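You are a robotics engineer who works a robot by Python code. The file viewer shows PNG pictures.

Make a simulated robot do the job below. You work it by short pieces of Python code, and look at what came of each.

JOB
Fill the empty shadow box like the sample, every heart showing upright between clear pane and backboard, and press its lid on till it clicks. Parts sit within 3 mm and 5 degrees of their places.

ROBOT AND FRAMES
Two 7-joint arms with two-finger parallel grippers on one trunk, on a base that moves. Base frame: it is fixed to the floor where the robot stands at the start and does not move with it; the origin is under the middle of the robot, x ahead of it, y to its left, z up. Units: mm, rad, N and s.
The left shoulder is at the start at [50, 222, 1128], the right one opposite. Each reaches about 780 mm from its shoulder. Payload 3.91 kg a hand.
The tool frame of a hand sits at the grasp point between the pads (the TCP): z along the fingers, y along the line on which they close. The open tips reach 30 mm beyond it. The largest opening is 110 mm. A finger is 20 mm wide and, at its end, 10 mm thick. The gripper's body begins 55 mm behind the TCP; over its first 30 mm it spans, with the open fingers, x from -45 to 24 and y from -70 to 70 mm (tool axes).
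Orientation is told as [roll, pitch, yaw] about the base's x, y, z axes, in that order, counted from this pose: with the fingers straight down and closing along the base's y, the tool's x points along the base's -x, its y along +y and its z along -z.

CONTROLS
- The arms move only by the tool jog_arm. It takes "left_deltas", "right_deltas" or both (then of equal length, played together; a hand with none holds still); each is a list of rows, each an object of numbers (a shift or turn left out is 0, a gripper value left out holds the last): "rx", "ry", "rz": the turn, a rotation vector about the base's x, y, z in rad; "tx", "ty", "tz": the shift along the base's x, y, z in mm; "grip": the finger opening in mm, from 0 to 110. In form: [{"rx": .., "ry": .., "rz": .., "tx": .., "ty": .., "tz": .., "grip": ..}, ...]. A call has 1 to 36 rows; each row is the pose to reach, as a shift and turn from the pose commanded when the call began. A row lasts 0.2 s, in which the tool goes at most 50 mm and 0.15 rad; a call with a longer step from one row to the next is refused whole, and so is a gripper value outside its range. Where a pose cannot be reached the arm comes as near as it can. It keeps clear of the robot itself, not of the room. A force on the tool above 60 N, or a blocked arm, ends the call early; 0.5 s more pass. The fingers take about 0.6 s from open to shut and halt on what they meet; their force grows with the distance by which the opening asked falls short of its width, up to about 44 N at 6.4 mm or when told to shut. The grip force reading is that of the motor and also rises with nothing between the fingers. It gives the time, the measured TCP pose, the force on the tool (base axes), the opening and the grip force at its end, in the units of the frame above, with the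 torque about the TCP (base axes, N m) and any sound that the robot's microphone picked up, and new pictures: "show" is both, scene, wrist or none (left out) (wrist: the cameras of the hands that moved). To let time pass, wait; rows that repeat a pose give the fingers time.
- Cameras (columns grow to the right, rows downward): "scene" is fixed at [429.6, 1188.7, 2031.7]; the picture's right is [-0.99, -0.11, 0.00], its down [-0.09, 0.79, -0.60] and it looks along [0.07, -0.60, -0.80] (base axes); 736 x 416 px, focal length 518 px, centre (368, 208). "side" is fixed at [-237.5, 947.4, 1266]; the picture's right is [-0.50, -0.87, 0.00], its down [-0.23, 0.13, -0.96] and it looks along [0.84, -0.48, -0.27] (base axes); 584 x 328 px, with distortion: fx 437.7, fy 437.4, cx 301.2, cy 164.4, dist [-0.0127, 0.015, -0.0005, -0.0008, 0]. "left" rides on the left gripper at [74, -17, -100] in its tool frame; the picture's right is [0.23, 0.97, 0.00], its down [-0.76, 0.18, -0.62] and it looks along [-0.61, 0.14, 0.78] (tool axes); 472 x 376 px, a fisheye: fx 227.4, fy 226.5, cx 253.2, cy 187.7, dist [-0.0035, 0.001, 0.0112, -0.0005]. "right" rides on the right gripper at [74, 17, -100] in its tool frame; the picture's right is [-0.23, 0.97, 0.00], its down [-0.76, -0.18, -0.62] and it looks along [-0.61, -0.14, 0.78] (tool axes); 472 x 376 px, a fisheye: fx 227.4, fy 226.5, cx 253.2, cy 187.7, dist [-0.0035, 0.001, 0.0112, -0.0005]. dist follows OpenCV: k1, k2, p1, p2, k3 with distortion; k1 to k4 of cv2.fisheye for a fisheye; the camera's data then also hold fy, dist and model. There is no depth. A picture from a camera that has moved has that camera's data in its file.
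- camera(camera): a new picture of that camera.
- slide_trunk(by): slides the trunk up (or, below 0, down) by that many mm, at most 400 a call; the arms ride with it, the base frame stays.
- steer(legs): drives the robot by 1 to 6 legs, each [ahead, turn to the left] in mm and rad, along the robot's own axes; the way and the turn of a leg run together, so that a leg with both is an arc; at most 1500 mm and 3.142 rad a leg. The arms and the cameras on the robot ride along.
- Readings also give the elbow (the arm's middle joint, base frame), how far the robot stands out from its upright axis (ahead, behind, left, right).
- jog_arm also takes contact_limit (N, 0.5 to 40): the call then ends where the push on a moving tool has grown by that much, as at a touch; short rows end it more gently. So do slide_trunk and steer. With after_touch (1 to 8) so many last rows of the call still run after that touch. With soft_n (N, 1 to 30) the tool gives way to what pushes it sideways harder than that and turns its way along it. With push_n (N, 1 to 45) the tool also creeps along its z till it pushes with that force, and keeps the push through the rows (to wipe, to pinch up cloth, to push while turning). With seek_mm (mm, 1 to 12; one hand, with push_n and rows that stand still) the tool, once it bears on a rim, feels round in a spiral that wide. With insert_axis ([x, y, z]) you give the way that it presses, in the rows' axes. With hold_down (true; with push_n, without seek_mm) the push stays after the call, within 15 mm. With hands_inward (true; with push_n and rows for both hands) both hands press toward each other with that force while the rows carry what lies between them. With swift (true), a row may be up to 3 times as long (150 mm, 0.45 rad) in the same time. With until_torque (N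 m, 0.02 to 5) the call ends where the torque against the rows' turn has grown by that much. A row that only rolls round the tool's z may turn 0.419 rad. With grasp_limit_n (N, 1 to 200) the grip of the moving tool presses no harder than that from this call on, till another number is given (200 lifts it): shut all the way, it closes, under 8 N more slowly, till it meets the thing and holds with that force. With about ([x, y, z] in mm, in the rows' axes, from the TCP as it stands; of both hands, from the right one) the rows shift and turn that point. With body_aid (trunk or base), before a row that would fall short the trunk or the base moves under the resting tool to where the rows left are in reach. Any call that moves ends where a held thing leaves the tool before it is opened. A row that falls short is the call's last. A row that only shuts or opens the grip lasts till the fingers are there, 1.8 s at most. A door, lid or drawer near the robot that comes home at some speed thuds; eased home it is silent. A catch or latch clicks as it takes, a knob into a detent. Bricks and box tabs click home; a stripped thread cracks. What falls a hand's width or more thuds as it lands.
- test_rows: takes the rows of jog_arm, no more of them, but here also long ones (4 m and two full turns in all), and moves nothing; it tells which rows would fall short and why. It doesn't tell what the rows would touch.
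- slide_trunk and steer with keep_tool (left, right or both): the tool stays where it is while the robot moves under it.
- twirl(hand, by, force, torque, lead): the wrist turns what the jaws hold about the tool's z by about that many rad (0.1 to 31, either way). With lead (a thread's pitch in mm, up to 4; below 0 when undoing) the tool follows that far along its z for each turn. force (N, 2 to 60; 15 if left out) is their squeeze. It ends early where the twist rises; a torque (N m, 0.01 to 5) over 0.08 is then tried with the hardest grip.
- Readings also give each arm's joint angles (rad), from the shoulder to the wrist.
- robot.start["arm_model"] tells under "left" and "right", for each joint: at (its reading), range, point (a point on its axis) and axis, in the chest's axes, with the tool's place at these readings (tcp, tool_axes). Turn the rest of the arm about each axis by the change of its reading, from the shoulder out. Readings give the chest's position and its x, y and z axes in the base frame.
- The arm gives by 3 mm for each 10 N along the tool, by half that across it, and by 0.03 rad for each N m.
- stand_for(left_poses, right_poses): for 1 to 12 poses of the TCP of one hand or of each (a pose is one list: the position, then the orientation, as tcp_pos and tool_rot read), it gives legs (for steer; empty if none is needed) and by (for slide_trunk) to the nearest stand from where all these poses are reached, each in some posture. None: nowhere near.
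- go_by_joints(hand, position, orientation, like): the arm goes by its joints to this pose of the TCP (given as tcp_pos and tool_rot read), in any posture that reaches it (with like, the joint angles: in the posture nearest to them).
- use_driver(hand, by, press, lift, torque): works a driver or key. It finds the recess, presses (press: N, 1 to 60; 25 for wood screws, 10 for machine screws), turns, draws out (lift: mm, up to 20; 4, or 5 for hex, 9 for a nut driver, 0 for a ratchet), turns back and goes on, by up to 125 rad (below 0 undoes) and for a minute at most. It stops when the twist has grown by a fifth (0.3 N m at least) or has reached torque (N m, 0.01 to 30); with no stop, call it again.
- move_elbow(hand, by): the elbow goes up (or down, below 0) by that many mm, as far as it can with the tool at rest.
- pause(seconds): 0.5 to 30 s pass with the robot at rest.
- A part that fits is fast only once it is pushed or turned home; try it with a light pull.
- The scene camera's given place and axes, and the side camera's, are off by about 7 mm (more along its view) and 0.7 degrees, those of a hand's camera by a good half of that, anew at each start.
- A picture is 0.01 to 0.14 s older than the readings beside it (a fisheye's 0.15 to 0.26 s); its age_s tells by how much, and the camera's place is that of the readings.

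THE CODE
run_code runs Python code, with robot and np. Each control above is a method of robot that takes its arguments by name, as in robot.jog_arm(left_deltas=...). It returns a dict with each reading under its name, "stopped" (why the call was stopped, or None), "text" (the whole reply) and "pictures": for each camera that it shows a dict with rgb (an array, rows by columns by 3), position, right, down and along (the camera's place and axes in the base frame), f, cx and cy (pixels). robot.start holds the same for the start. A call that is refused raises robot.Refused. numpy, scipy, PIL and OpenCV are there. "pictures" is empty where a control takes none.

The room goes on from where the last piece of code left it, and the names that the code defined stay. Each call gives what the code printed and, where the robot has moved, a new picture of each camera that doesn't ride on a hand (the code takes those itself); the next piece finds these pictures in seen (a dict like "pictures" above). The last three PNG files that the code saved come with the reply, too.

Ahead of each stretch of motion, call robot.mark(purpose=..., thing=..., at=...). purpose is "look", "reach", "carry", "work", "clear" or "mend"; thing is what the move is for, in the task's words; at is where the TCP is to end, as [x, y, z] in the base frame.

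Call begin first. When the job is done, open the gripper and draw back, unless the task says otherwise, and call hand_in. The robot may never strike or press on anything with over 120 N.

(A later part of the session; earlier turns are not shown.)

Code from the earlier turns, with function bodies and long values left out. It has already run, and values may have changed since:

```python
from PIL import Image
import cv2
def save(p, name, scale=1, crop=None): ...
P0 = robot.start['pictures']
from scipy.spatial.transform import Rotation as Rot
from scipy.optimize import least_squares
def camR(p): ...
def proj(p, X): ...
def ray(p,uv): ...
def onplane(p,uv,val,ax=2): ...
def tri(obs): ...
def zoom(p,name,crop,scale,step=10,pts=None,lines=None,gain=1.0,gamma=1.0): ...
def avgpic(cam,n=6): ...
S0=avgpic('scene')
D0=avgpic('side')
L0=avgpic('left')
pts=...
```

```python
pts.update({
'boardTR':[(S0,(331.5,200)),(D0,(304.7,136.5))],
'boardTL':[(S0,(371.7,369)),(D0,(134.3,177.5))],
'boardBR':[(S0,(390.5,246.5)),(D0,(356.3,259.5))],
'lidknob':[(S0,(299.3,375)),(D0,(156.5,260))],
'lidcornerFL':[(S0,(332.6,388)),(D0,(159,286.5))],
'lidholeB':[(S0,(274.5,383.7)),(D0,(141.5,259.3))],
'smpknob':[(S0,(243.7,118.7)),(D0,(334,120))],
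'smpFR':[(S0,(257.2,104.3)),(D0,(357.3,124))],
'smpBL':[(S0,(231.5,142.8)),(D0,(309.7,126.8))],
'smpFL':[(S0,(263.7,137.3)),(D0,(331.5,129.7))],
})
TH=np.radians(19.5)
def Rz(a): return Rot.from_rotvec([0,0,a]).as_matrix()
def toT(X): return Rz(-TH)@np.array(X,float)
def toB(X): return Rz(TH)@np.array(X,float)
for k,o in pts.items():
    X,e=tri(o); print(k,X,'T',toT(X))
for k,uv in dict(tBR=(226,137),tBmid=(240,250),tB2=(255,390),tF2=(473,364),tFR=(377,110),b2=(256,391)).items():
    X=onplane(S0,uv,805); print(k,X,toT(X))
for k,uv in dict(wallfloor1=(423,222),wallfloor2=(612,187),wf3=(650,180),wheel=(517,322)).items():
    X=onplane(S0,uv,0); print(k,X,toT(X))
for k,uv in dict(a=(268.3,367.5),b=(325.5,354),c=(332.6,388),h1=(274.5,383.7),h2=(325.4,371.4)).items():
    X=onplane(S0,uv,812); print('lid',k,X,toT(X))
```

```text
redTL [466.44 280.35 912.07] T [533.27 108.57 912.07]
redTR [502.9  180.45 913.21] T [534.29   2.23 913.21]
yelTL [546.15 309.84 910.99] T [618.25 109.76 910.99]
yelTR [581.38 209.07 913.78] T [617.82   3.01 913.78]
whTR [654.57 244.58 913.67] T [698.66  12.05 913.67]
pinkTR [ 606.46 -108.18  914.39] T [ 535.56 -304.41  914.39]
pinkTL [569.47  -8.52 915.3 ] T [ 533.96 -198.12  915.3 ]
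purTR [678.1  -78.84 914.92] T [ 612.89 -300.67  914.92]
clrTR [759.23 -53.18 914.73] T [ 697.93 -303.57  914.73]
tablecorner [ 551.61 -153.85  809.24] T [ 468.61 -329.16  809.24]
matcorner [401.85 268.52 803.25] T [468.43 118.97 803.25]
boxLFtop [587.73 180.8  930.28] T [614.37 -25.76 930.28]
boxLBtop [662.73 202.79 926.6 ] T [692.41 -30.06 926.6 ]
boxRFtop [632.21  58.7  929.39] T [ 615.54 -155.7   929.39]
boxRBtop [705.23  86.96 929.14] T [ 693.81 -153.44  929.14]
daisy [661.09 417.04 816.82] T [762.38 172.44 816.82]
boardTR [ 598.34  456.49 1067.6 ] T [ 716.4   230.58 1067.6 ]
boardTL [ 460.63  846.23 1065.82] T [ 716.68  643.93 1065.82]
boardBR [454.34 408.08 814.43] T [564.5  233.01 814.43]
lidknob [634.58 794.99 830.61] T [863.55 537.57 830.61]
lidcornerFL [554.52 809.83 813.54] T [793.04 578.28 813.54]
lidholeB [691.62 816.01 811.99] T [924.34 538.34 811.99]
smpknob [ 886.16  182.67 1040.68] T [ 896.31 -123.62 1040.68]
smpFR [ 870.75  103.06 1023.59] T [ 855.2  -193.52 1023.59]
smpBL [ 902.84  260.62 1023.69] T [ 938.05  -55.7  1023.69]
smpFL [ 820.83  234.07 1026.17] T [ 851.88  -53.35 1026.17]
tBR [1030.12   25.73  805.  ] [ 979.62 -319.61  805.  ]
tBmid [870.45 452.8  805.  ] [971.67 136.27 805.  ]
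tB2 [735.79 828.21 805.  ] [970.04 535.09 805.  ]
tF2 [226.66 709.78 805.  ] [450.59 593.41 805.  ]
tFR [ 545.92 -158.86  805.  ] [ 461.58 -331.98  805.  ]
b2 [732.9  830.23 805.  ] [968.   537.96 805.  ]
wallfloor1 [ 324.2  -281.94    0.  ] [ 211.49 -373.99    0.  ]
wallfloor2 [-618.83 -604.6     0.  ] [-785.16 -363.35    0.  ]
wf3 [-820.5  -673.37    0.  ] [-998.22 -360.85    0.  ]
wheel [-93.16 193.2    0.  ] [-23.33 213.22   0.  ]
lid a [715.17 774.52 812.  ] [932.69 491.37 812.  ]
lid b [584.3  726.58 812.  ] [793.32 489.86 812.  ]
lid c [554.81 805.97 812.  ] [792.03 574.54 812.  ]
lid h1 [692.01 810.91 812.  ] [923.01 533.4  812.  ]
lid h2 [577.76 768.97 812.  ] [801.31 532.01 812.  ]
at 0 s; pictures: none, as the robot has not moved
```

```python
zoom(S0,'a.png',(420,0,680,335),3,step=20)
zoom(L0,'b.png',(60,0,330,140),4,step=20)
R0=avgpic('right')
zoom(R0,'c.png',(100,0,472,260),3,step=20,gamma=0.8)
def pose(u,v,z,yaw): 
    X=toB([u,v,z]); return [float(X[0]),float(X[1]),float(z),0,0,float(yaw)]
sheetsT=dict(red=(534,55),yellow=(618,56),white=(699,58),blue=(781,58),pink=(535,-251),purple=(615,-250),clear=(698,-250))
for yaw in (TH-np.pi/2,TH+np.pi/2):
    ps=[pose(u,v,915,yaw) for u,v in sheetsT.values()]+[pose(654,-91,1050,yaw),pose(654,-91,935,yaw),pose(781,58,1050,yaw),pose(698,-250,1050,yaw)]
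    print('L',robot.stand_for(left_poses=ps)['text'])
    print('R',robot.stand_for(right_poses=ps)['text'])
    for yl in (TH,TH-np.pi/2,TH+np.pi/2):
        print('both',robot.stand_for(right_poses=ps,left_poses=[pose(863,535,845,yl),pose(863,535,1150,yl)])['text'])
```

```text
L legs: [[150.0, 0.0], [0.0, -0.524]]
by: 100.0
R legs: [[0.0, 0.785], [318.2, 0.0], [0.0, -0.524]]
by: 0.0
both legs: [[0.0, 0.785], [318.2, 0.0], [0.0, -0.785]]
by: 0.0
both legs: [[0.0, 0.785], [318.2, 0.0], [0.0, -0.785]]
by: 0.0
both legs: [[0.0, 0.785], [318.2, 0.0], [0.0, -0.785]]
by: 0.0
L legs: [[150.0, 0.0], [0.0, -0.524]]
by: 100.0
R legs: [[0.0, 0.785], [318.2, 0.0], [0.0, -0.524]]
by: 0.0
both legs: [[0.0, 0.785], [318.2, 0.0], [0.0, -0.785]]
by: 0.0
both legs: [[0.0, 0.785], [318.2, 0.0], [0.0, -0.785]]
by: 0.0
both legs: [[0.0, 0.785], [318.2, 0.0], [0.0, -0.785]]
by: 0.0
at 0 s; pictures: scene, side, a.png, b.png, c.png
```

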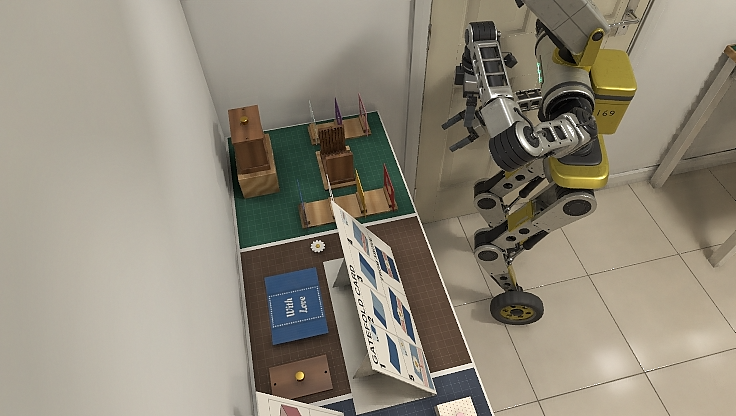

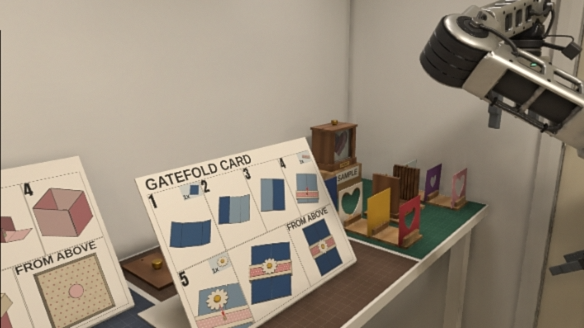

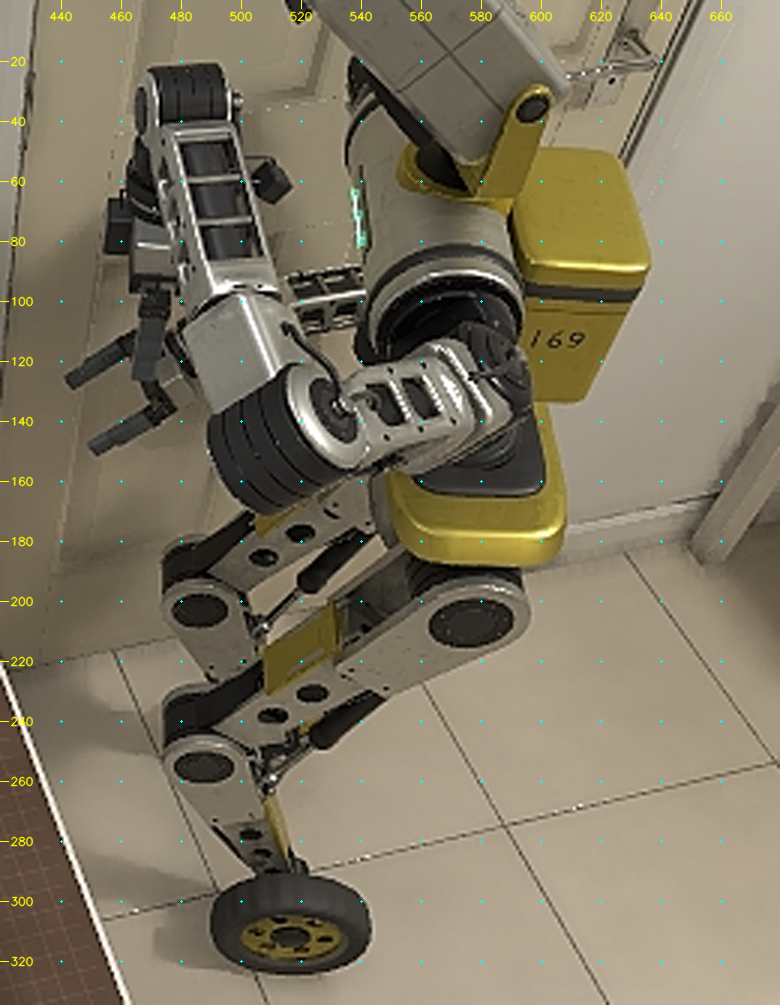

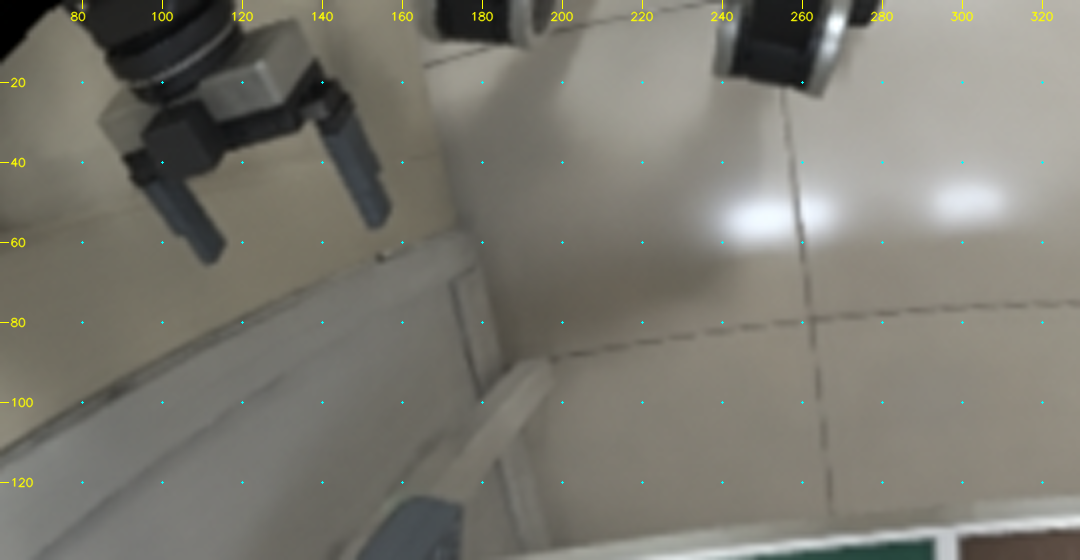

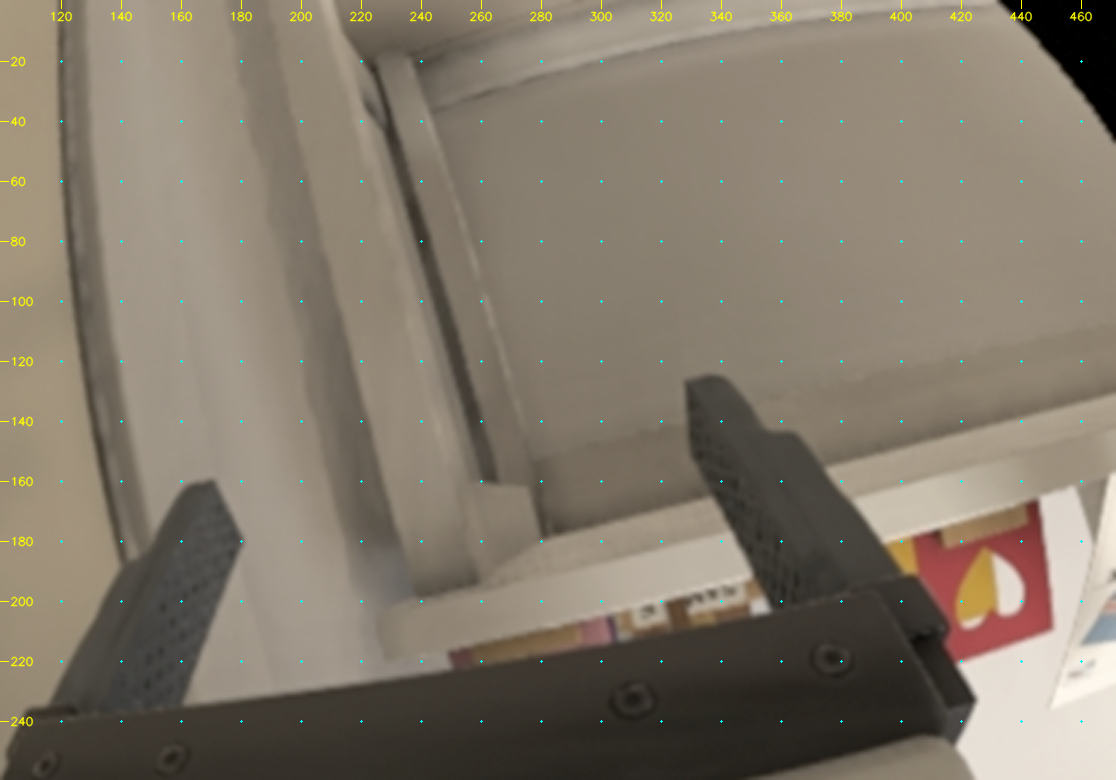

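```python
AM=robot.start['arm_model']
RT0=np.diag([-1.,1,-1])
def Rtool(rpy): return Rot.from_euler('xyz',rpy).as_matrix()@RT0
def rpy_of(R): return Rot.from_matrix(R@RT0.T).as_euler('xyz')
def fk(hand,q,cp=np.zeros(3),cR=np.eye(3)):
    m=AM[hand]; R=np.eye(3); t=np.zeros(3); P=[]
    for i in range(7):
        p=np.array(m['point'][i]); a=np.array(m['axis'][i]); a=a/np.linalg.norm(a)
        P.append(R@p+t)
        Ri=Rot.from_rotvec(a*(q[i]-m['at'][i])).as_matrix()
        t=R@(p-Ri@p)+t; R=R@Ri
    tcp=R@np.array(m['tcp'])+t; Rt=R@np.array(m['tool_axes']).T
    return cR@tcp+cp, cR@Rt, np.array(P)@cR.T+cp
def ik(hand,pos,R,q0,cp,cR,wq=1.0,elbow_z=None):
    rng=np.array(AM[hand]['range'])
    def f(q):
        t,Rt,P=fk(hand,q,cp,cR)
        r=[*(t-pos),*(300*Rot.from_matrix(Rt@R.T).as_rotvec()),*(wq*(q-q0))]
        if elbow_z is not None: r.append(0.05*(P[3][2]-elbow_z))
        return r
    s=least_squares(f,np.clip(q0,rng[:,0]+1e-3,rng[:,1]-1e-3),bounds=(rng[:,0],rng[:,1]))
    t,Rt,P=fk(hand,s.x,cp,cR)
    return s.x,np.linalg.norm(t-pos),np.linalg.norm(Rot.from_matrix(Rt@R.T).as_rotvec()),P
st=robot.start
cp=np.array(st['chest position']); cR=np.array(st['chest axes']).T
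for h in ('left','right'):
    t,R,P=fk(h,st[h+'_joint angles'],cp,cR); print(t,rpy_of(R)); print(P)
r=robot.test_rows(right_deltas=[dict(tz=50*i,tx=0) for i in range(1,7)])
print(r)
# door handle & knees
for v in (-365,-310):
    d=toT(ray(S0,(630,17))); o=toT(S0['position']); print(o+d*(v-o[1])/d[1])
print(tri([(S0,(474,247)),(L0,(262,23))]))
for y in (150,180,200): print(onplane(S0,(487,255),y,1),onplane(S0,(517,312),y+60,1),onplane(S0,(577,207),y,1),onplane(S0,(553,176),y,1))
print('wall', [toT(onplane(L0,uv,0)) for uv in [(174,57),(165,15),(186,100)]])
print('frame',toT(tri([(S0,(424.5,100)),(D0,(541,200))])[0]))
```

```text
[ 305.9   154.07 1143.32] [-0. -0.  0.]
[[  51.    157.5  1128.1 ]
 [  51.    221.9  1128.1 ]
 [ 101.04  286.26 1164.49]
 [ 228.9   422.61 1258.76]
 [ 263.75  340.93 1290.48]
 [ 305.66  154.47 1333.32]
 [ 305.77  154.41 1278.32]]
[ 302.52 -140.86  737.3 ] [ 0.13 -0.96  0.14]
[[  51.   -158.1  1128.1 ]
 [  51.   -222.5  1128.1 ]
 [  -5.24 -235.69 1060.01]
 [-121.92 -262.12  888.33]
 [ -34.93 -238.11  861.22]
 [ 153.58 -187.23  845.81]
 [ 196.76 -173.78  814.41]]
{'stopped': None, 'text': 'right hand would fall short: row 2, 3, 4, 5, 6 (row 2: joint 4 at its end (1 is at the shoulder); short by 10.0 mm and 0.0 rad; the last pose is in reach with the trunk moved by -200.0 mm; with body_aid the robot looks for a place from which the rows are in reach)', 'right hand would fall short': 'row 2, 3, 4, 5, 6 (row 2: joint 4 at its end (1 is at the shoulder); short by 10.0 mm and 0.0 rad; the last pose is in reach with the trunk moved by -200.0 mm; with body_aid the robot looks for a place from which the rows are in reach)', 'pictures': {}}
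[-435.26 -365.   1011.6 ]
[-384.56 -310.   1053.4 ]
(array([174.56, 154.28, 480.77]), [array([-3. , -0.6]), array([ 1.3, -2.9])])
[108.7  150.   428.14] [-64.16 210.   123.36] [-110.62  150.    748.07] [  0.23 150.   881.87]
[117.97 180.   474.46] [-49.02 240.   181.86] [-95.02 180.   785.14] [ 12.63 180.   915.08]
[124.15 200.   505.33] [-38.93 260.   220.86] [-84.62 200.   809.86] [ 20.9  200.   937.22]
wall [array([ 307.39, -382.73,    0.  ]), array([  60.32, -386.41,    0.  ]), array([ 569.61, -369.14,    0.  ])]
frame [ 319.   -266.5   872.22]
at 0 s; pictures: scene, side
```

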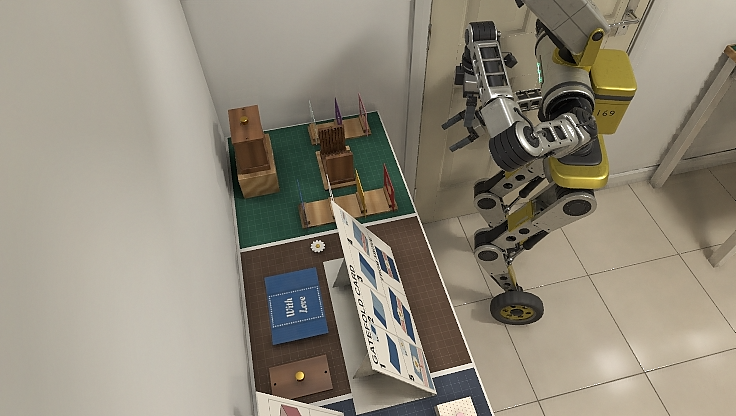

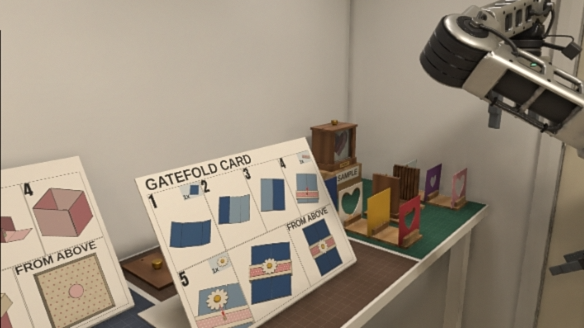

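```python
q0=np.array(st['right_joint angles'])
tp=np.array([440,-100,1045.]); trpy=np.array([0.0,-0.95,0.5])
rng=np.array(AM['right']['range'])
def f(q):
    t,Rt,P=fk('right',q,cp,cR)
    return [*(t-tp),*(300*Rot.from_matrix(Rt@Rtool(trpy).T).as_rotvec()),0.2*(P[3][1]+255),*(0.1*(q-q0))]
s=least_squares(f,q0,bounds=(rng[:,0],rng[:,1])); q1=s.x; print(q1,s.fun[:7])
for a in np.linspace(0,1,9):
    t,Rt,P=fk('right',q0+(q1-q0)*a,cp,cR); print(toT(t),'elbow',toT(P[3]),'wrist',toT(P[5]))
def handcam(hand,pos,R):
    p=dict(L0 if hand=='left' else R0); s=1 if hand=='right' else -1
    base=P0[hand]; Rs=Rtool(st[hand+'_tool_rot'])
    for k in ('right','down','along'): p[k]=R@Rs.T@base[k]
    p['position']=pos+R@np.array([74,17*s,-100]); return p
c=handcam('right',tp,Rtool(trpy)); print(toT(c['position']),proj(c,toB([880,-123,965])))
```

```text
[ 0.57  0.13 -0.27  2.36  0.44 -1.87  0.15] [ 0. -0. -0.  0. -0.  0.  0.]
[ 238.14 -233.76  737.3 ] elbow [-202.43 -206.39  888.33] wrist [  82.27 -227.76  845.81]
[ 279.8  -242.19  764.12] elbow [-164.71 -218.8   864.07] wrist [ 123.05 -240.08  871.51]
[ 315.96 -247.44  797.09] elbow [-123.86 -232.32  846.33] wrist [ 158.5  -250.62  903.41]
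[ 345.6  -249.84  834.92] elbow [ -80.87 -246.6   835.56] wrist [ 187.79 -259.09  940.36]
[ 367.95 -249.88  876.11] elbow [ -36.79 -261.27  832.02] wrist [ 210.33 -265.28  981.12]
[ 382.6  -248.22  919.13] elbow [   7.28 -275.93  835.82] wrist [ 225.74 -269.05 1024.35]
[ 389.47 -245.65  962.47] elbow [  50.26 -290.2   846.86] wrist [ 233.87 -270.36 1068.7 ]
[ 388.87 -243.01 1004.78] elbow [  91.09 -303.72  864.88] wrist [ 234.77 -269.22 1112.83]
[ 381.38 -241.14 1045.  ] elbow [ 128.76 -316.11  889.42] wrist [ 228.74 -265.74 1155.47]
[ 255.87 -244.13 1042.98] [[285.7  144.28]]
at 0 s; pictures: none, as the robot has not moved
```

```python
tp=np.array([435,-45,1045.]); trpy=np.array([0.0,-0.95,0.5])
def f(q):
    t,Rt,P=fk('right',q,cp,cR)
    return [*(t-tp),*(300*Rot.from_matrix(Rt@Rtool(trpy).T).as_rotvec()),0.2*(P[3][1]+200),*(0.1*(q-q0))]
s=least_squares(f,q0,bounds=(rng[:,0],rng[:,1])); q1=s.x; print(q1,s.fun[:7])
for a in np.linspace(0,1,9):
    t,Rt,P=fk('right',q0+(q1-q0)*a,cp,cR); print(toT(t),'elbow',toT(P[3]),P[3],'wrist',toT(P[5]))
c=handcam('right',tp,Rtool(trpy)); print(toT(c['position']),proj(c,toB([880,-123,965])))
# working postures from planned stand
def chest(u,v,hd,z=1235): 
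    X=toB([u,v,z]); return X,Rz(TH+hd)
cp1,cR1=chest(305,240,np.radians(-22))
RW=Rtool([0,0,TH-np.pi/2])
t,Rt,P=fk('right',q1,cp1,cR1); print('after drive',toT(t),toT(P[3]))
from scipy.spatial.transform import Slerp
def simpath(hand,q,goal,Rg,cp,cR,n=10):
    t,Rt,P=fk(hand,q,cp,cR); sl=Slerp([0,1],Rot.from_matrix([Rt,Rg])); out=[]
    for a in np.linspace(0,1,n+1)[1:]:
        q,e,er,P=ik(hand,t+(goal-t)*a,sl(a).as_matrix(),q,cp,cR,3); out.append((q,e,er,P))
    return out
q=q1
for k in ['red','white','yellow','blue','pink','purple','clear']:
  for z in (1065,930):
    o=simpath('right',q,toB([*sheetsT[k],z]),RW,cp1,cR1); q,e,er,P=o[-1]
    print(k,z,q,round(max(x[1] for x in o),1),toT(P[3]))
```

```text
[ 0.57 -0.05 -0.41  2.32  0.22 -1.89  0.14] [ 0. -0. -0.  0. -0.  0.  0.]
[ 238.14 -233.76  737.3 ] elbow [-202.43 -206.39  888.33] [-121.92 -262.12  888.33] wrist [  82.27 -227.76  845.81]
[ 281.43 -234.21  763.  ] elbow [-162.89 -212.18  863.4 ] [ -82.72 -254.39  863.4 ] wrist [ 124.95 -232.42  870.79]
[ 319.48 -232.02  795.13] elbow [-119.93 -219.17  845.05] [ -39.89 -246.63  845.05] wrist [ 162.52 -235.65  902.18]
[ 351.16 -227.45  832.48] elbow [ -74.62 -226.97  833.79] [   5.42 -238.86  833.79] wrist [ 194.02 -237.12  938.88]
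[ 375.57 -220.92  873.58] elbow [ -28.1  -235.19  829.96] [  52.02 -231.08  829.96] wrist [ 218.69 -236.57  979.66]
[ 392.15 -212.97  916.89] elbow [  18.47 -243.43  833.67] [  98.67 -223.3   833.67] wrist [ 236.   -233.85 1023.14]
[ 400.74 -204.28  960.83] elbow [  63.9  -251.27  844.83] [ 144.11 -215.52  844.83] wrist [ 245.7  -228.86 1067.91]
[ 401.52 -195.58 1003.94] elbow [ 107.07 -258.31  863.13] [ 187.15 -207.76  863.13] wrist [ 247.75 -221.62 1112.49]
[ 395.03 -187.62 1045.  ] elbow [ 146.88 -264.18  888.09] [ 226.64 -200.    888.09] wrist [ 242.39 -212.23 1155.47]
[ 269.52 -190.62 1042.98] [[267.39 146.75]]
after drive [ 690.65   35.98 1151.9 ] [439.41 -29.69 994.99]
red 1065 [ 1.19  0.51 -1.13  2.32  1.49 -1.97  2.91] 0.1 [ 454.27 -199.23 1143.85]
red 930 [ 0.94  0.59 -1.41  2.24  1.04 -1.72  2.75] 0.0 [ 407.75 -202.45 1086.44]
white 1065 [ 1.32  0.25 -1.19  1.62  1.33 -1.89  2.46] 0.0 [ 511.52 -144.34 1169.79]
white 930 [ 1.11  0.27 -1.35  1.54  1.13 -1.64  2.39] 0.0 [ 489.44 -140.3  1109.37]
yellow 1065 [ 1.25  0.4  -1.16  1.99  1.4  -1.94  2.68] 0.0 [ 481.07 -177.72 1155.15]
yellow 930 [ 1.03  0.45 -1.37  1.91  1.1  -1.68  2.58] 0.0 [ 449.27 -177.09 1096.61]
blue 1065 [ 1.41  0.06 -1.22  1.14  1.28 -1.8   2.21] 0.0 [ 542.85  -93.47 1194.2 ]
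blue 930 [ 1.2   0.04 -1.34  1.05  1.15 -1.56  2.15] 0.0 [ 529.77  -83.78 1131.58]
pink 1065 [ 1.2   1.29 -1.07  1.88  1.52 -1.74  1.75] 0.0 [ 251.75 -281.36 1208.18]
pink 930 [ 0.96  1.25 -1.22  1.81  1.34 -1.39  1.73] 0.0 [ 253.07 -276.85 1176.59]
purple 1065 [ 1.29  1.01 -1.12  1.6   1.43 -1.79  1.72] 0.0 [ 333.36 -273.15 1195.87]
purple 930 [ 1.06  0.98 -1.21  1.52  1.3  -1.48  1.69] 0.0 [ 328.47 -264.85 1152.16]
clear 1065 [ 1.39  0.73 -1.17  1.2   1.34 -1.78  1.61] 0.0 [ 414.64 -242.21 1200.24]
clear 930 [ 1.17  0.69 -1.23  1.12  1.26 -1.5   1.57] 0.0 [ 411.11 -230.99 1146.22]
at 0 s; pictures: none, as the robot has not moved
```

```python
robot.mark(purpose='reach',thing='shadow box layers (raise the hand above the table)',at=[float(x) for x in tp])
r=robot.go_by_joints(hand='right',position=[float(x) for x in tp],orientation=[float(x) for x in trpy],like=[float(x) for x in q1])
print(r['text']); last=r
R1=avgpic('right',8); R1['state']=r
save(np.ascontiguousarray(R1['rgb'][::-1,::-1]),'a.png',2)
zoom(R1,'b.png',(225,95,325,185),10,gamma=0.7)
```

```text
time_s: 2.5
left_tcp_pos: [304.6, 156.4, 1143.3]
left_tool_rot: [-0.002, -0.003, 0.001]
left_ft_force: [0.2, 0.6, 0.5]
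left_wrist_torque: [-0.02, -0.03, -0.01]
left_finger_gap: 110.2
left_gripper_force: 0.1
left_joint angles: [2.199, 0.805, -1.513, 2.068, -0.932, 1.789, -1.791]
left_elbow: [228.3, 427.3, 1256.7]
right_tcp_pos: [410.6, -13.1, 909.6]
right_tool_rot: [0.742, -1.081, -0.067]
right_ft_force: [0.4, -0.3, -0.7]
right_wrist_torque: [-0.02, 0.0, -0.01]
right_finger_gap: 109.9
right_gripper_force: 0.0
right_joint angles: [0.099, 0.351, -0.597, 2.243, 0.318, -0.874, 0.422]
right_elbow: [95.6, -314.8, 845.4]
the right forearm leant on something, up to 32 N
trunk travel left (down, up): [-370.0, 113.0]
robot x, y, heading: [1.3, -0.8, -0.0]
stands out: [472.0, 293.0, 484.0, 381.0]
chest position: [-0.5, 0.8, 1128.1]
chest axes: [[1.0, -0.0001, 0.0008], [0.0001, 1.0, -0.0011], [-0.0008, 0.0011, 1.0]]
stops so far: 1
stopped (right hand): the arm was blocked (forearm on something outside); the commanded pose is now the measured one
at 2 s; pictures: scene, side, a.png, b.png
```

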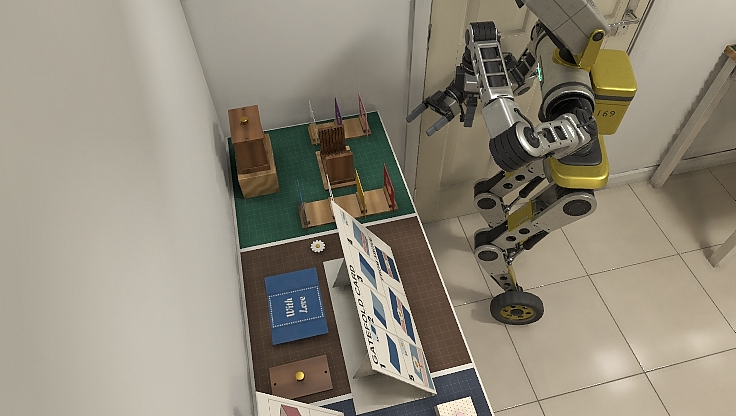

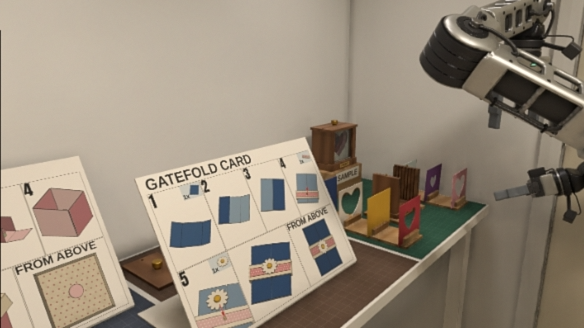

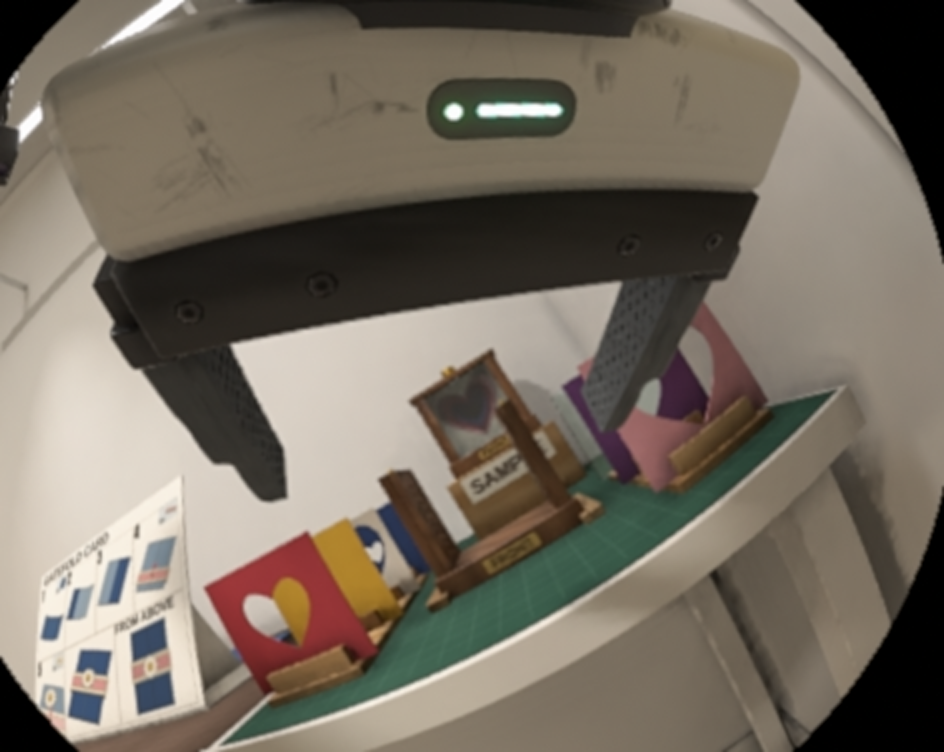

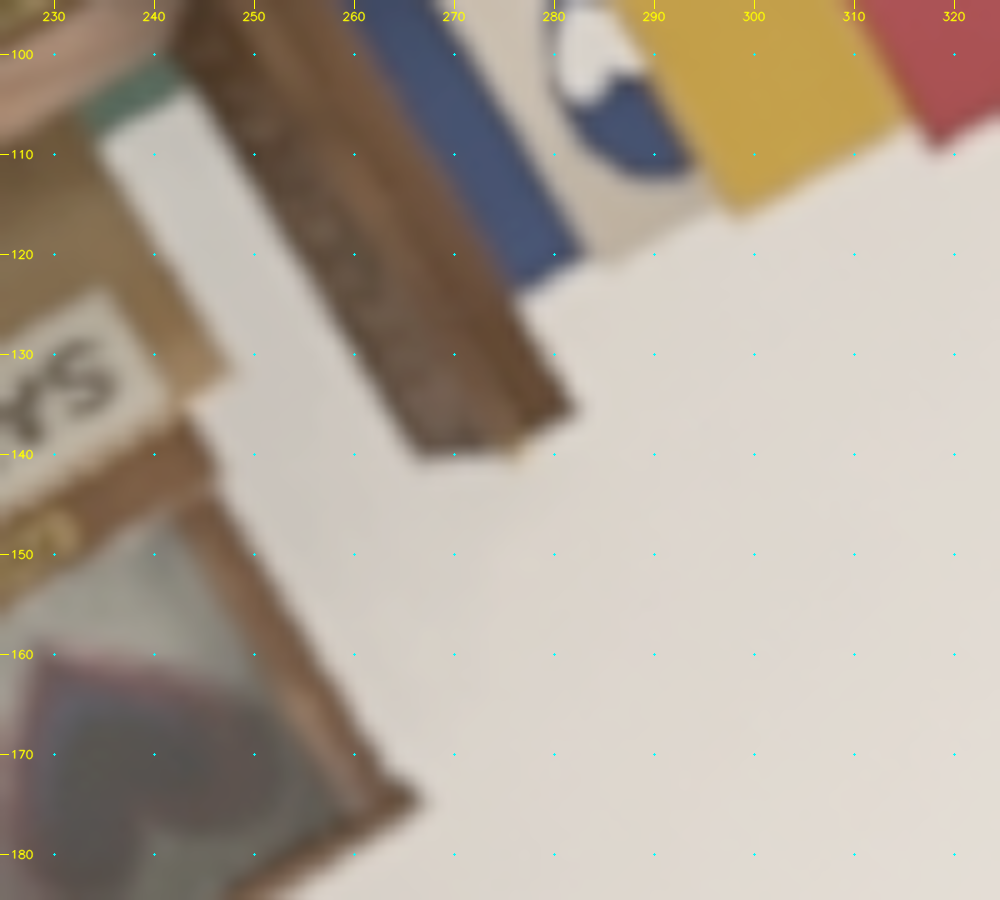

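```python
def state(r,h):
    return np.array(r[h+'_tcp_pos']),Rtool(r[h+'_tool_rot']),np.array(r[h+'_joint angles']),np.array(r['chest position']),np.array(r['chest axes']).T
t,R,q,cp,cR=state(last,'right')
_,_,P=fk('right',q,cp,cR); Sh,E,W=P[1],P[3],P[5]
ax=(W-Sh)/np.linalg.norm(W-Sh)
print(Sh,E,W)
for a in np.radians([-30,-20,-15,-10,-5,0,5,10,20]):
    e=Sh+Rot.from_rotvec(ax*a).apply(E-Sh); print(round(np.degrees(a)),e,toT(e))
def rectify(p,origin,ex,ey,w,h,s=4):
    # image of a plane: origin + x*ex + y*ey, s px per mm
    xs,ys=np.meshgrid(np.arange(int(w*s))/s,np.arange(int(h*s))/s)
    X=np.array(origin)[None,None]+xs[...,None]*np.array(ex)+ys[...,None]*np.array(ey)
    uv=proj(p,X.reshape(-1,3)).reshape(xs.shape+(2,)).astype(np.float32)
    return cv2.remap(p['rgb'],uv[...,0],uv[...,1],cv2.INTER_CUBIC)
R1=avgpic('right',20); R1['state']=last
im=rectify(R1,toB([875,-40,1050]),toB([0,-1,0]),[0,0,-1],170,170,5)
f_=im.astype(float); g=f_.mean(2,keepdims=True)
e=np.clip((g-70)*2.5+(f_-g)*7+30,0,255).astype(np.uint8)
Image.fromarray(np.hstack([im,e])).save('a.png')
```

```text
[  49.48 -221.4  1128.38] [  94.19 -313.52  848.24] [ 279.13 -131.6   974.81]
-30 [ 172.26 -393.67  918.12] [  30.97 -428.59  918.12]
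-20 [ 145.15 -372.73  889.83] [  12.4  -399.81  889.83]
-15 [ 131.85 -359.95  877.42] [   4.14 -383.32  877.42]
-10 [ 118.86 -345.74  866.3 ] [  -3.37 -365.59  866.3 ]
-5 [ 106.27 -330.23  856.55] [ -10.05 -346.76  856.55]
0 [  94.19 -313.52  848.24] [ -15.87 -326.97  848.24]
5 [  82.69 -295.74  841.44] [ -20.77 -306.38  841.44]
10 [  71.87 -277.04  836.21] [ -24.73 -285.14  836.21]
20 [  52.6  -237.41  830.56] [ -29.66 -241.35  830.56]
at 2 s; pictures: a.png
```

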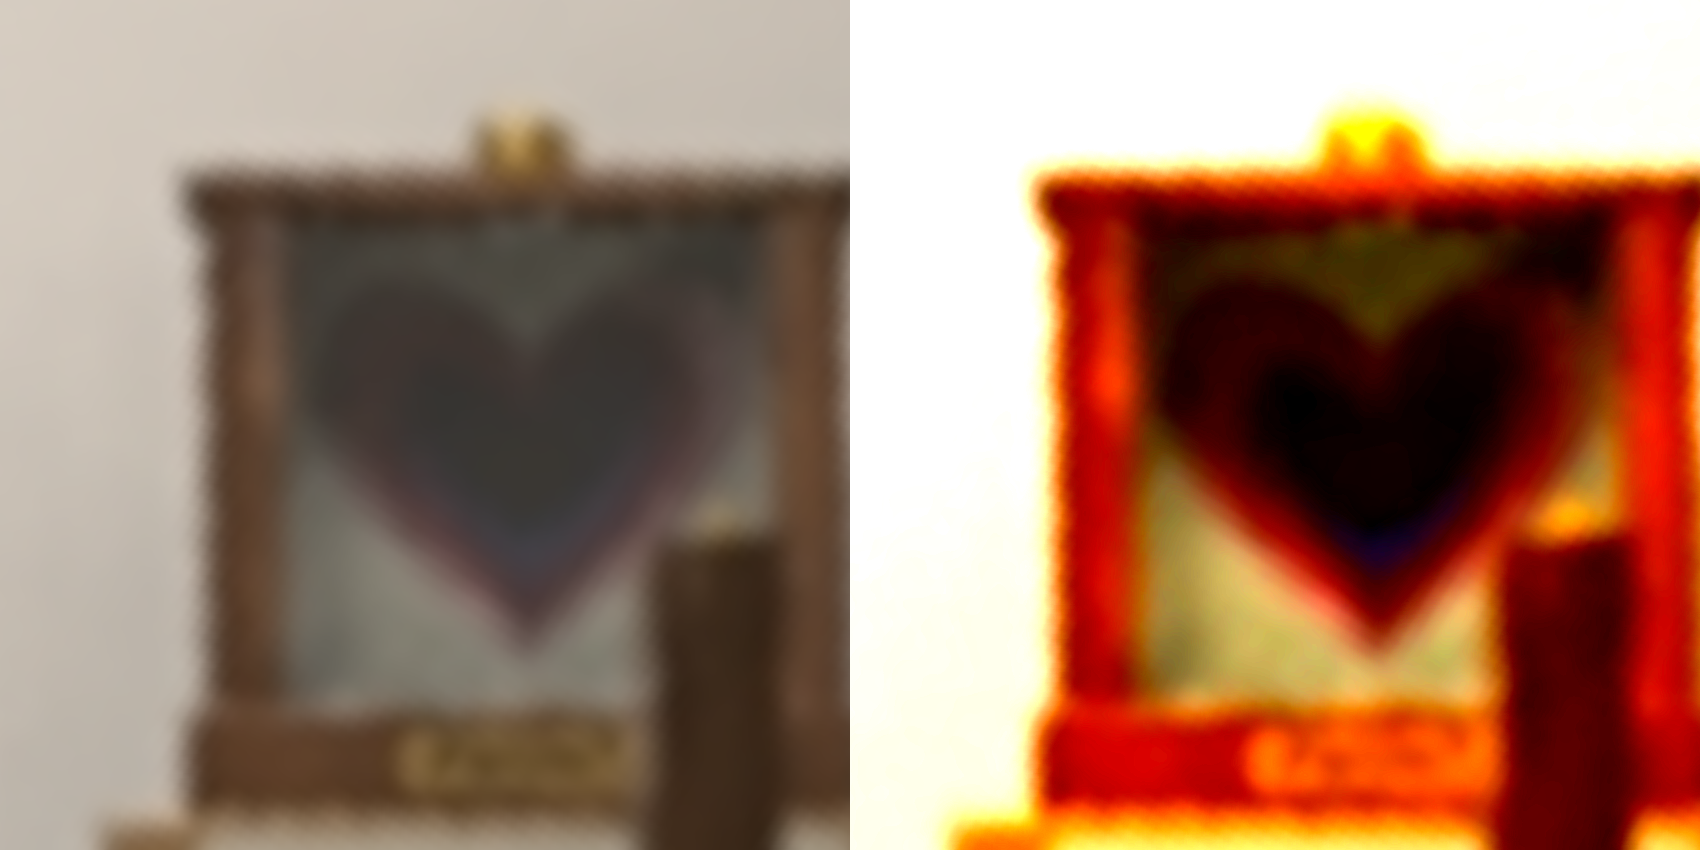

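```python
robot.mark(purpose='mend',thing='right elbow, away from the door',at=[float(x) for x in t])
r=robot.move_elbow(hand='right',by=-15); last=r
print(r['text'])
```

```text
time_s: 3.3
left_tcp_pos: [305.3, 154.4, 1144.0]
left_tool_rot: [0.0, -0.003, 0.001]
left_ft_force: [0.8, 0.7, -0.2]
left_wrist_torque: [0.0, -0.02, 0.01]
left_finger_gap: 110.2
left_gripper_force: 0.1
left_joint angles: [2.199, 0.803, -1.513, 2.068, -0.932, 1.789, -1.791]
left_elbow: [228.9, 425.3, 1261.5]
right_tcp_pos: [411.1, -12.7, 908.1]
right_tool_rot: [0.741, -1.084, -0.065]
right_ft_force: [-0.2, 0.1, 0.1]
right_wrist_torque: [0.03, 0.0, 0.02]
right_finger_gap: 109.9
right_gripper_force: 0.0
right_joint angles: [0.017, 0.225, -0.494, 2.243, 0.365, -0.923, 0.236]
right_elbow: [71.6, -278.6, 835.7]
the right forearm leant on something, up to 13 N
trunk travel left (down, up): [-370.0, 113.0]
robot x, y, heading: [1.4, -0.9, -0.0]
stands out: [472.0, 293.0, 483.0, 342.0]
chest position: [0.3, -0.5, 1128.0]
chest axes: [[1.0, 0.0001, 0.0], [-0.0001, 1.0, 0.0001], [0.0, -0.0001, 1.0]]
stops so far: 1
at 3 s; pictures: scene, side
```

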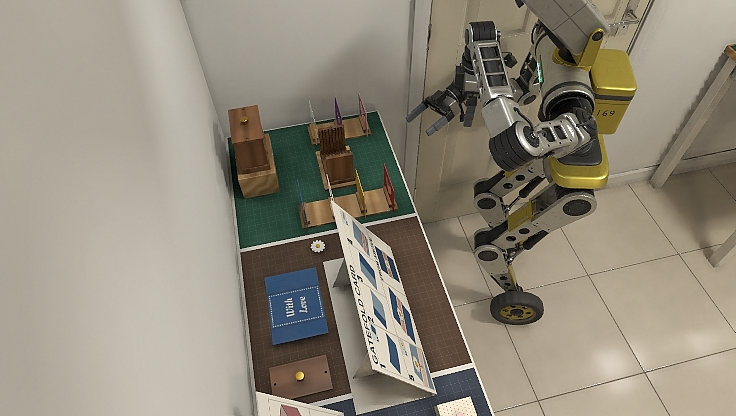

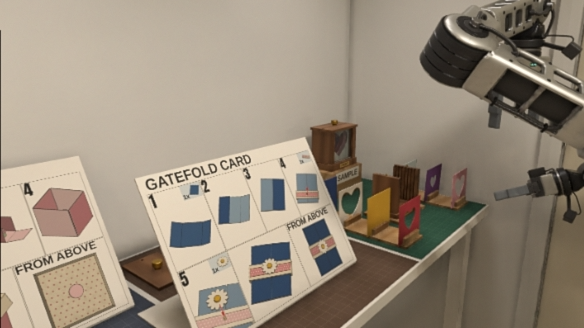

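```python
def drive(legs,p=(0,0,0),n=20):
    x,y,h=p; out=[(x,y,h)]
    for s,a in legs:
        for i in range(n):
            x+=s/n*np.cos(h+a/n/2); y+=s/n*np.sin(h+a/n/2); h+=a/n; out.append((x,y,h))
    return np.array(out)
goal=toB([295,255,0]); gh=TH+np.radians(-21)
t,R,q,cp,cR=state(last,'right')
hp=np.array([t+R@np.array(a) for a in [(0,65,30),(0,-65,30),(74,17,-100),(-45,70,-55),(24,70,-55),(24,-70,-55)]])+[0,0,105]
print(hp)
def dboard(X):
    a=np.array([564,805.]); b=np.array([716,1067.]); p=np.array([X[0],X[2]])
    s=np.clip((p-a)@(b-a)/((b-a)@(b-a)),0,1); d=np.linalg.norm(p-a-s*(b-a))
    dv=max(230-X[1],X[1]-645,0); return np.hypot(d,dv)
for s1,s3,s4 in [(40,200,0),(40,280,0),(40,200,60),(40,150,100)]:
    sol=least_squares(lambda z: drive([(s1,z[0]),(z[1],0),(s3,gh-z[0]),(s4,0)],(1.4,-0.9,0))[-1][:2]-goal[:2],[1.3,200])
    legs=[(s1,sol.x[0]),(sol.x[1],0),(s3,gh-sol.x[0]),(s4,0)]
    tr=drive(legs)
    dm=min(dboard(toT(Rz(h)@p+[x,y,0])) for x,y,h in tr for p in hp)
    vb=min(toT(Rz(h)@np.array(p)+[x,y,0])[1] for x,y,h in tr for p in [(-293,-110,0),(-293,110,0)])
    print(np.round(legs,3).tolist(),dm,vb)
```

```text
[[ 396.35   56.61 1023.27]
 [ 467.52  -44.14  982.22]
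 [ 297.79  -60.4   987.58]
 [ 355.59    5.46 1093.96]
 [ 323.38    7.56 1032.97]
 [ 400.02 -100.94  988.77]]
[[40.0, 1.442], [198.459, 0.0], [200.0, -1.469], [0.0, 0.0]] 0.8244926526028807 -297.47615035282104
[[40.0, 1.623], [135.349, 0.0], [280.0, -1.649], [0.0, 0.0]] 2.4260804736749453 -299.1611018137152
[[40.0, 1.65], [186.991, 0.0], [200.0, -1.676], [60.0, 0.0]] 3.526542348887962 -299.4289151716094
[[40.0, 1.673], [219.876, 0.0], [150.0, -1.699], [100.0, 0.0]] 25.351541783891385 -299.52113638582597
at 3 s; pictures: none, as the robot has not moved
```

```python
for g in ([295,255],[295,245]):
  goal=toB([*g,0])
  for s1,s3,s4 in [(40,100,150),(30,60,170),(30,80,190),(0,0,180)]:
    sol=least_squares(lambda z: drive([(s1,z[0]),(z[1],0),(s3,gh-z[0]),(s4,0)],(1.4,-0.9,0))[-1][:2]-goal[:2],[1.3,200])
    legs=[(s1,sol.x[0]),(sol.x[1],0),(s3,gh-sol.x[0]),(s4,0)]
    tr=drive(legs)
    dm=min(dboard(toT(Rz(h)@p+[x,y,0])) for x,y,h in tr for p in hp)
    vb=min(toT(Rz(h)@np.array(p)+[x,y,0])[1] for x,y,h in tr for p in [(-293,-110,0),(-293,110,0)])
    print(g,np.round(legs,3).tolist(),dm,vb)
```

```text
[295, 255] [[40.0, 1.726], [254.062, 0.0], [100.0, -1.752], [150.0, 0.0]] 56.79907380736025 -299.9442498607125
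[295, 255] [[30.0, 1.682], [287.13, 0.0], [60.0, -1.708], [170.0, 0.0]] 59.72536006883563 -302.82637797728825
[295, 255] [[30.0, 1.786], [277.134, 0.0], [80.0, -1.812], [190.0, 0.0]] 59.80595004638041 -303.3843166336534
[295, 255] [[0.0, 1.537], [344.654, 0.0], [0.0, -1.563], [180.0, 0.0]] 59.78513088502877 -312.93323266112486
[295, 245] [[40.0, 1.72], [244.455, 0.0], [100.0, -1.746], [150.0, 0.0]] 56.85316391585545 -299.86772097873506
[295, 245] [[30.0, 1.675], [277.559, 0.0], [60.0, -1.701], [170.0, 0.0]] 66.56280040803817 -302.806990361243
[295, 245] [[30.0, 1.782], [267.329, 0.0], [80.0, -1.808], [190.0, 0.0]] 68.83396168882027 -303.37785695055584
[295, 245] [[0.0, 1.526], [335.366, 0.0], [0.0, -1.552], [180.0, 0.0]] 61.6607605464023 -312.8637953082558
at 3 s; pictures: none, as the robot has not moved
```

```python
goal=toB([295,252,0])
s1,s3,s4=30,70,165
sol=least_squares(lambda z: drive([(s1,z[0]),(z[1],0),(s3,gh-z[0]),(s4,0)],(1.4,-0.9,0))[-1][:2]-goal[:2],[1.3,200])
legs=[[s1,float(sol.x[0])],[float(sol.x[1]),0],[s3,float(gh-sol.x[0])],[s4,0]]
print(legs, drive(legs[:3],(1.4,-0.9,0))[-1])
end=Rz(gh)@(t+[0,0,105])+[goal[0],goal[1],0]
robot.mark(purpose='reach',thing='racks of shadow box layers (stand at the table)',at=[float(x) for x in end])
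def brief(r,h=None):
    for ln in r['text'].split('\n'):
        if h and ln.startswith(('left_' if h=='right' else 'right_')): continue
        if ln.startswith(('chest axes','stands out')): continue
        print(ln)
    for hh in ([h] if h else ['left','right']):
        print(hh,'T tcp',toT(r[hh+'_tcp_pos']),'elbow',toT(r[hh+'_elbow']))
r=robot.slide_trunk(by=105); last=r; brief(r,'right')
if not r['stopped'] and r['right_tcp_pos'][2]>1000:
    r=robot.steer(legs=legs[:3]); last=r; brief(r)
```

```text
[[30, 1.685511435927721], [277.64464467052574, 0], [70, -1.711691374707636], [165, 0]] [ 29.02 340.34  -0.03]
time_s: 5.1
right_tcp_pos: [411.5, -12.5, 1013.0]
right_tool_rot: [0.739, -1.083, -0.065]
right_ft_force: [-0.5, -0.1, 0.9]
right_wrist_torque: [-0.04, 0.0, -0.06]
right_finger_gap: 109.9
right_gripper_force: 0.2
right_joint angles: [0.014, 0.223, -0.494, 2.241, 0.363, -0.922, 0.232]
right_elbow: [74.0, -276.7, 939.1]
trunk travel left (down, up): [-475.0, 8.0]
robot x, y, heading: [1.3, -0.8, -0.0]
chest position: [-0.5, -0.2, 1232.3]
stops so far: 1
right T tcp [ 383.72 -149.14 1013.  ] elbow [ -22.61 -285.53  939.1 ]
time_s: 15.3
left_tcp_pos: [335.4, 487.1, 1247.7]
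left_tool_rot: [0.0, -0.001, -0.025]
left_ft_force: [-0.4, -0.2, 0.1]
left_wrist_torque: [0.0, 0.02, 0.02]
left_finger_gap: 110.2
left_gripper_force: 0.1
left_joint angles: [2.196, 0.803, -1.511, 2.068, -0.934, 1.789, -1.789]
left_elbow: [269.0, 758.5, 1363.4]
right_tcp_pos: [438.7, 318.2, 1011.8]
right_tool_rot: [0.742, -1.084, -0.094]
right_ft_force: [-0.6, -0.3, -0.3]
right_wrist_torque: [0.02, 0.03, 0.01]
right_finger_gap: 109.9
right_gripper_force: 0.0
right_joint angles: [0.014, 0.223, -0.494, 2.241, 0.365, -0.92, 0.232]
right_elbow: [94.1, 58.8, 942.6]
trunk travel left (down, up): [-475.0, 7.0]
robot x, y, heading: [29.4, 341.8, -0.026]
chest position: [27.4, 341.7, 1234.2]
stops so far: 1
left T tcp [ 478.76  347.2  1247.7 ] elbow [ 506.76  625.2  1363.4 ]
right T tcp [ 519.75  153.51 1011.8 ] elbow [108.33  24.02 942.6 ]
at 15 s; pictures: scene, side
```

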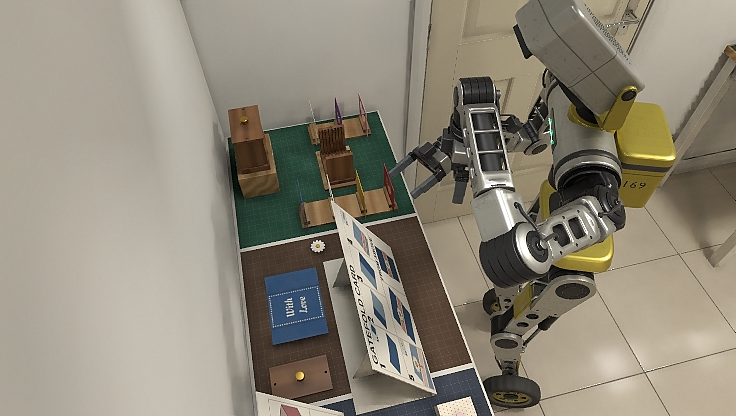

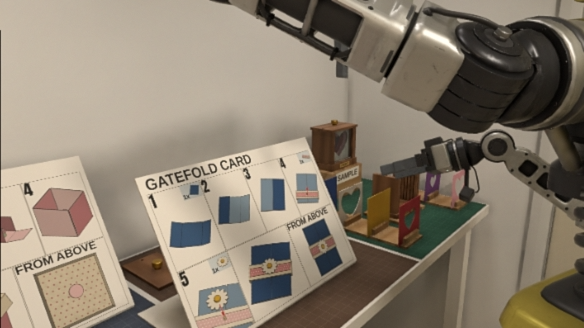

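```python
def snap(h,n=8):
    p=avgpic(h,n); p['state']=last; p['hand']=h; return p
R2=snap('right'); L2=snap('left'); S2=avgpic('scene',4); D2=avgpic('side',4)
save(np.hstack([R2['rgb'][::-1,::-1],L2['rgb'][::-1,::-1]]),'a.png',1.7)
zoom(D2,'b.png',(370,110,584,328),5,step=20,pts=[R2['position'],R2['position']-[0,0,50],last['right_tcp_pos']])
print(toT(R2['position']))
```

```text
[397.16 149.71 988.3 ]
at 15 s; pictures: a.png, b.png
```

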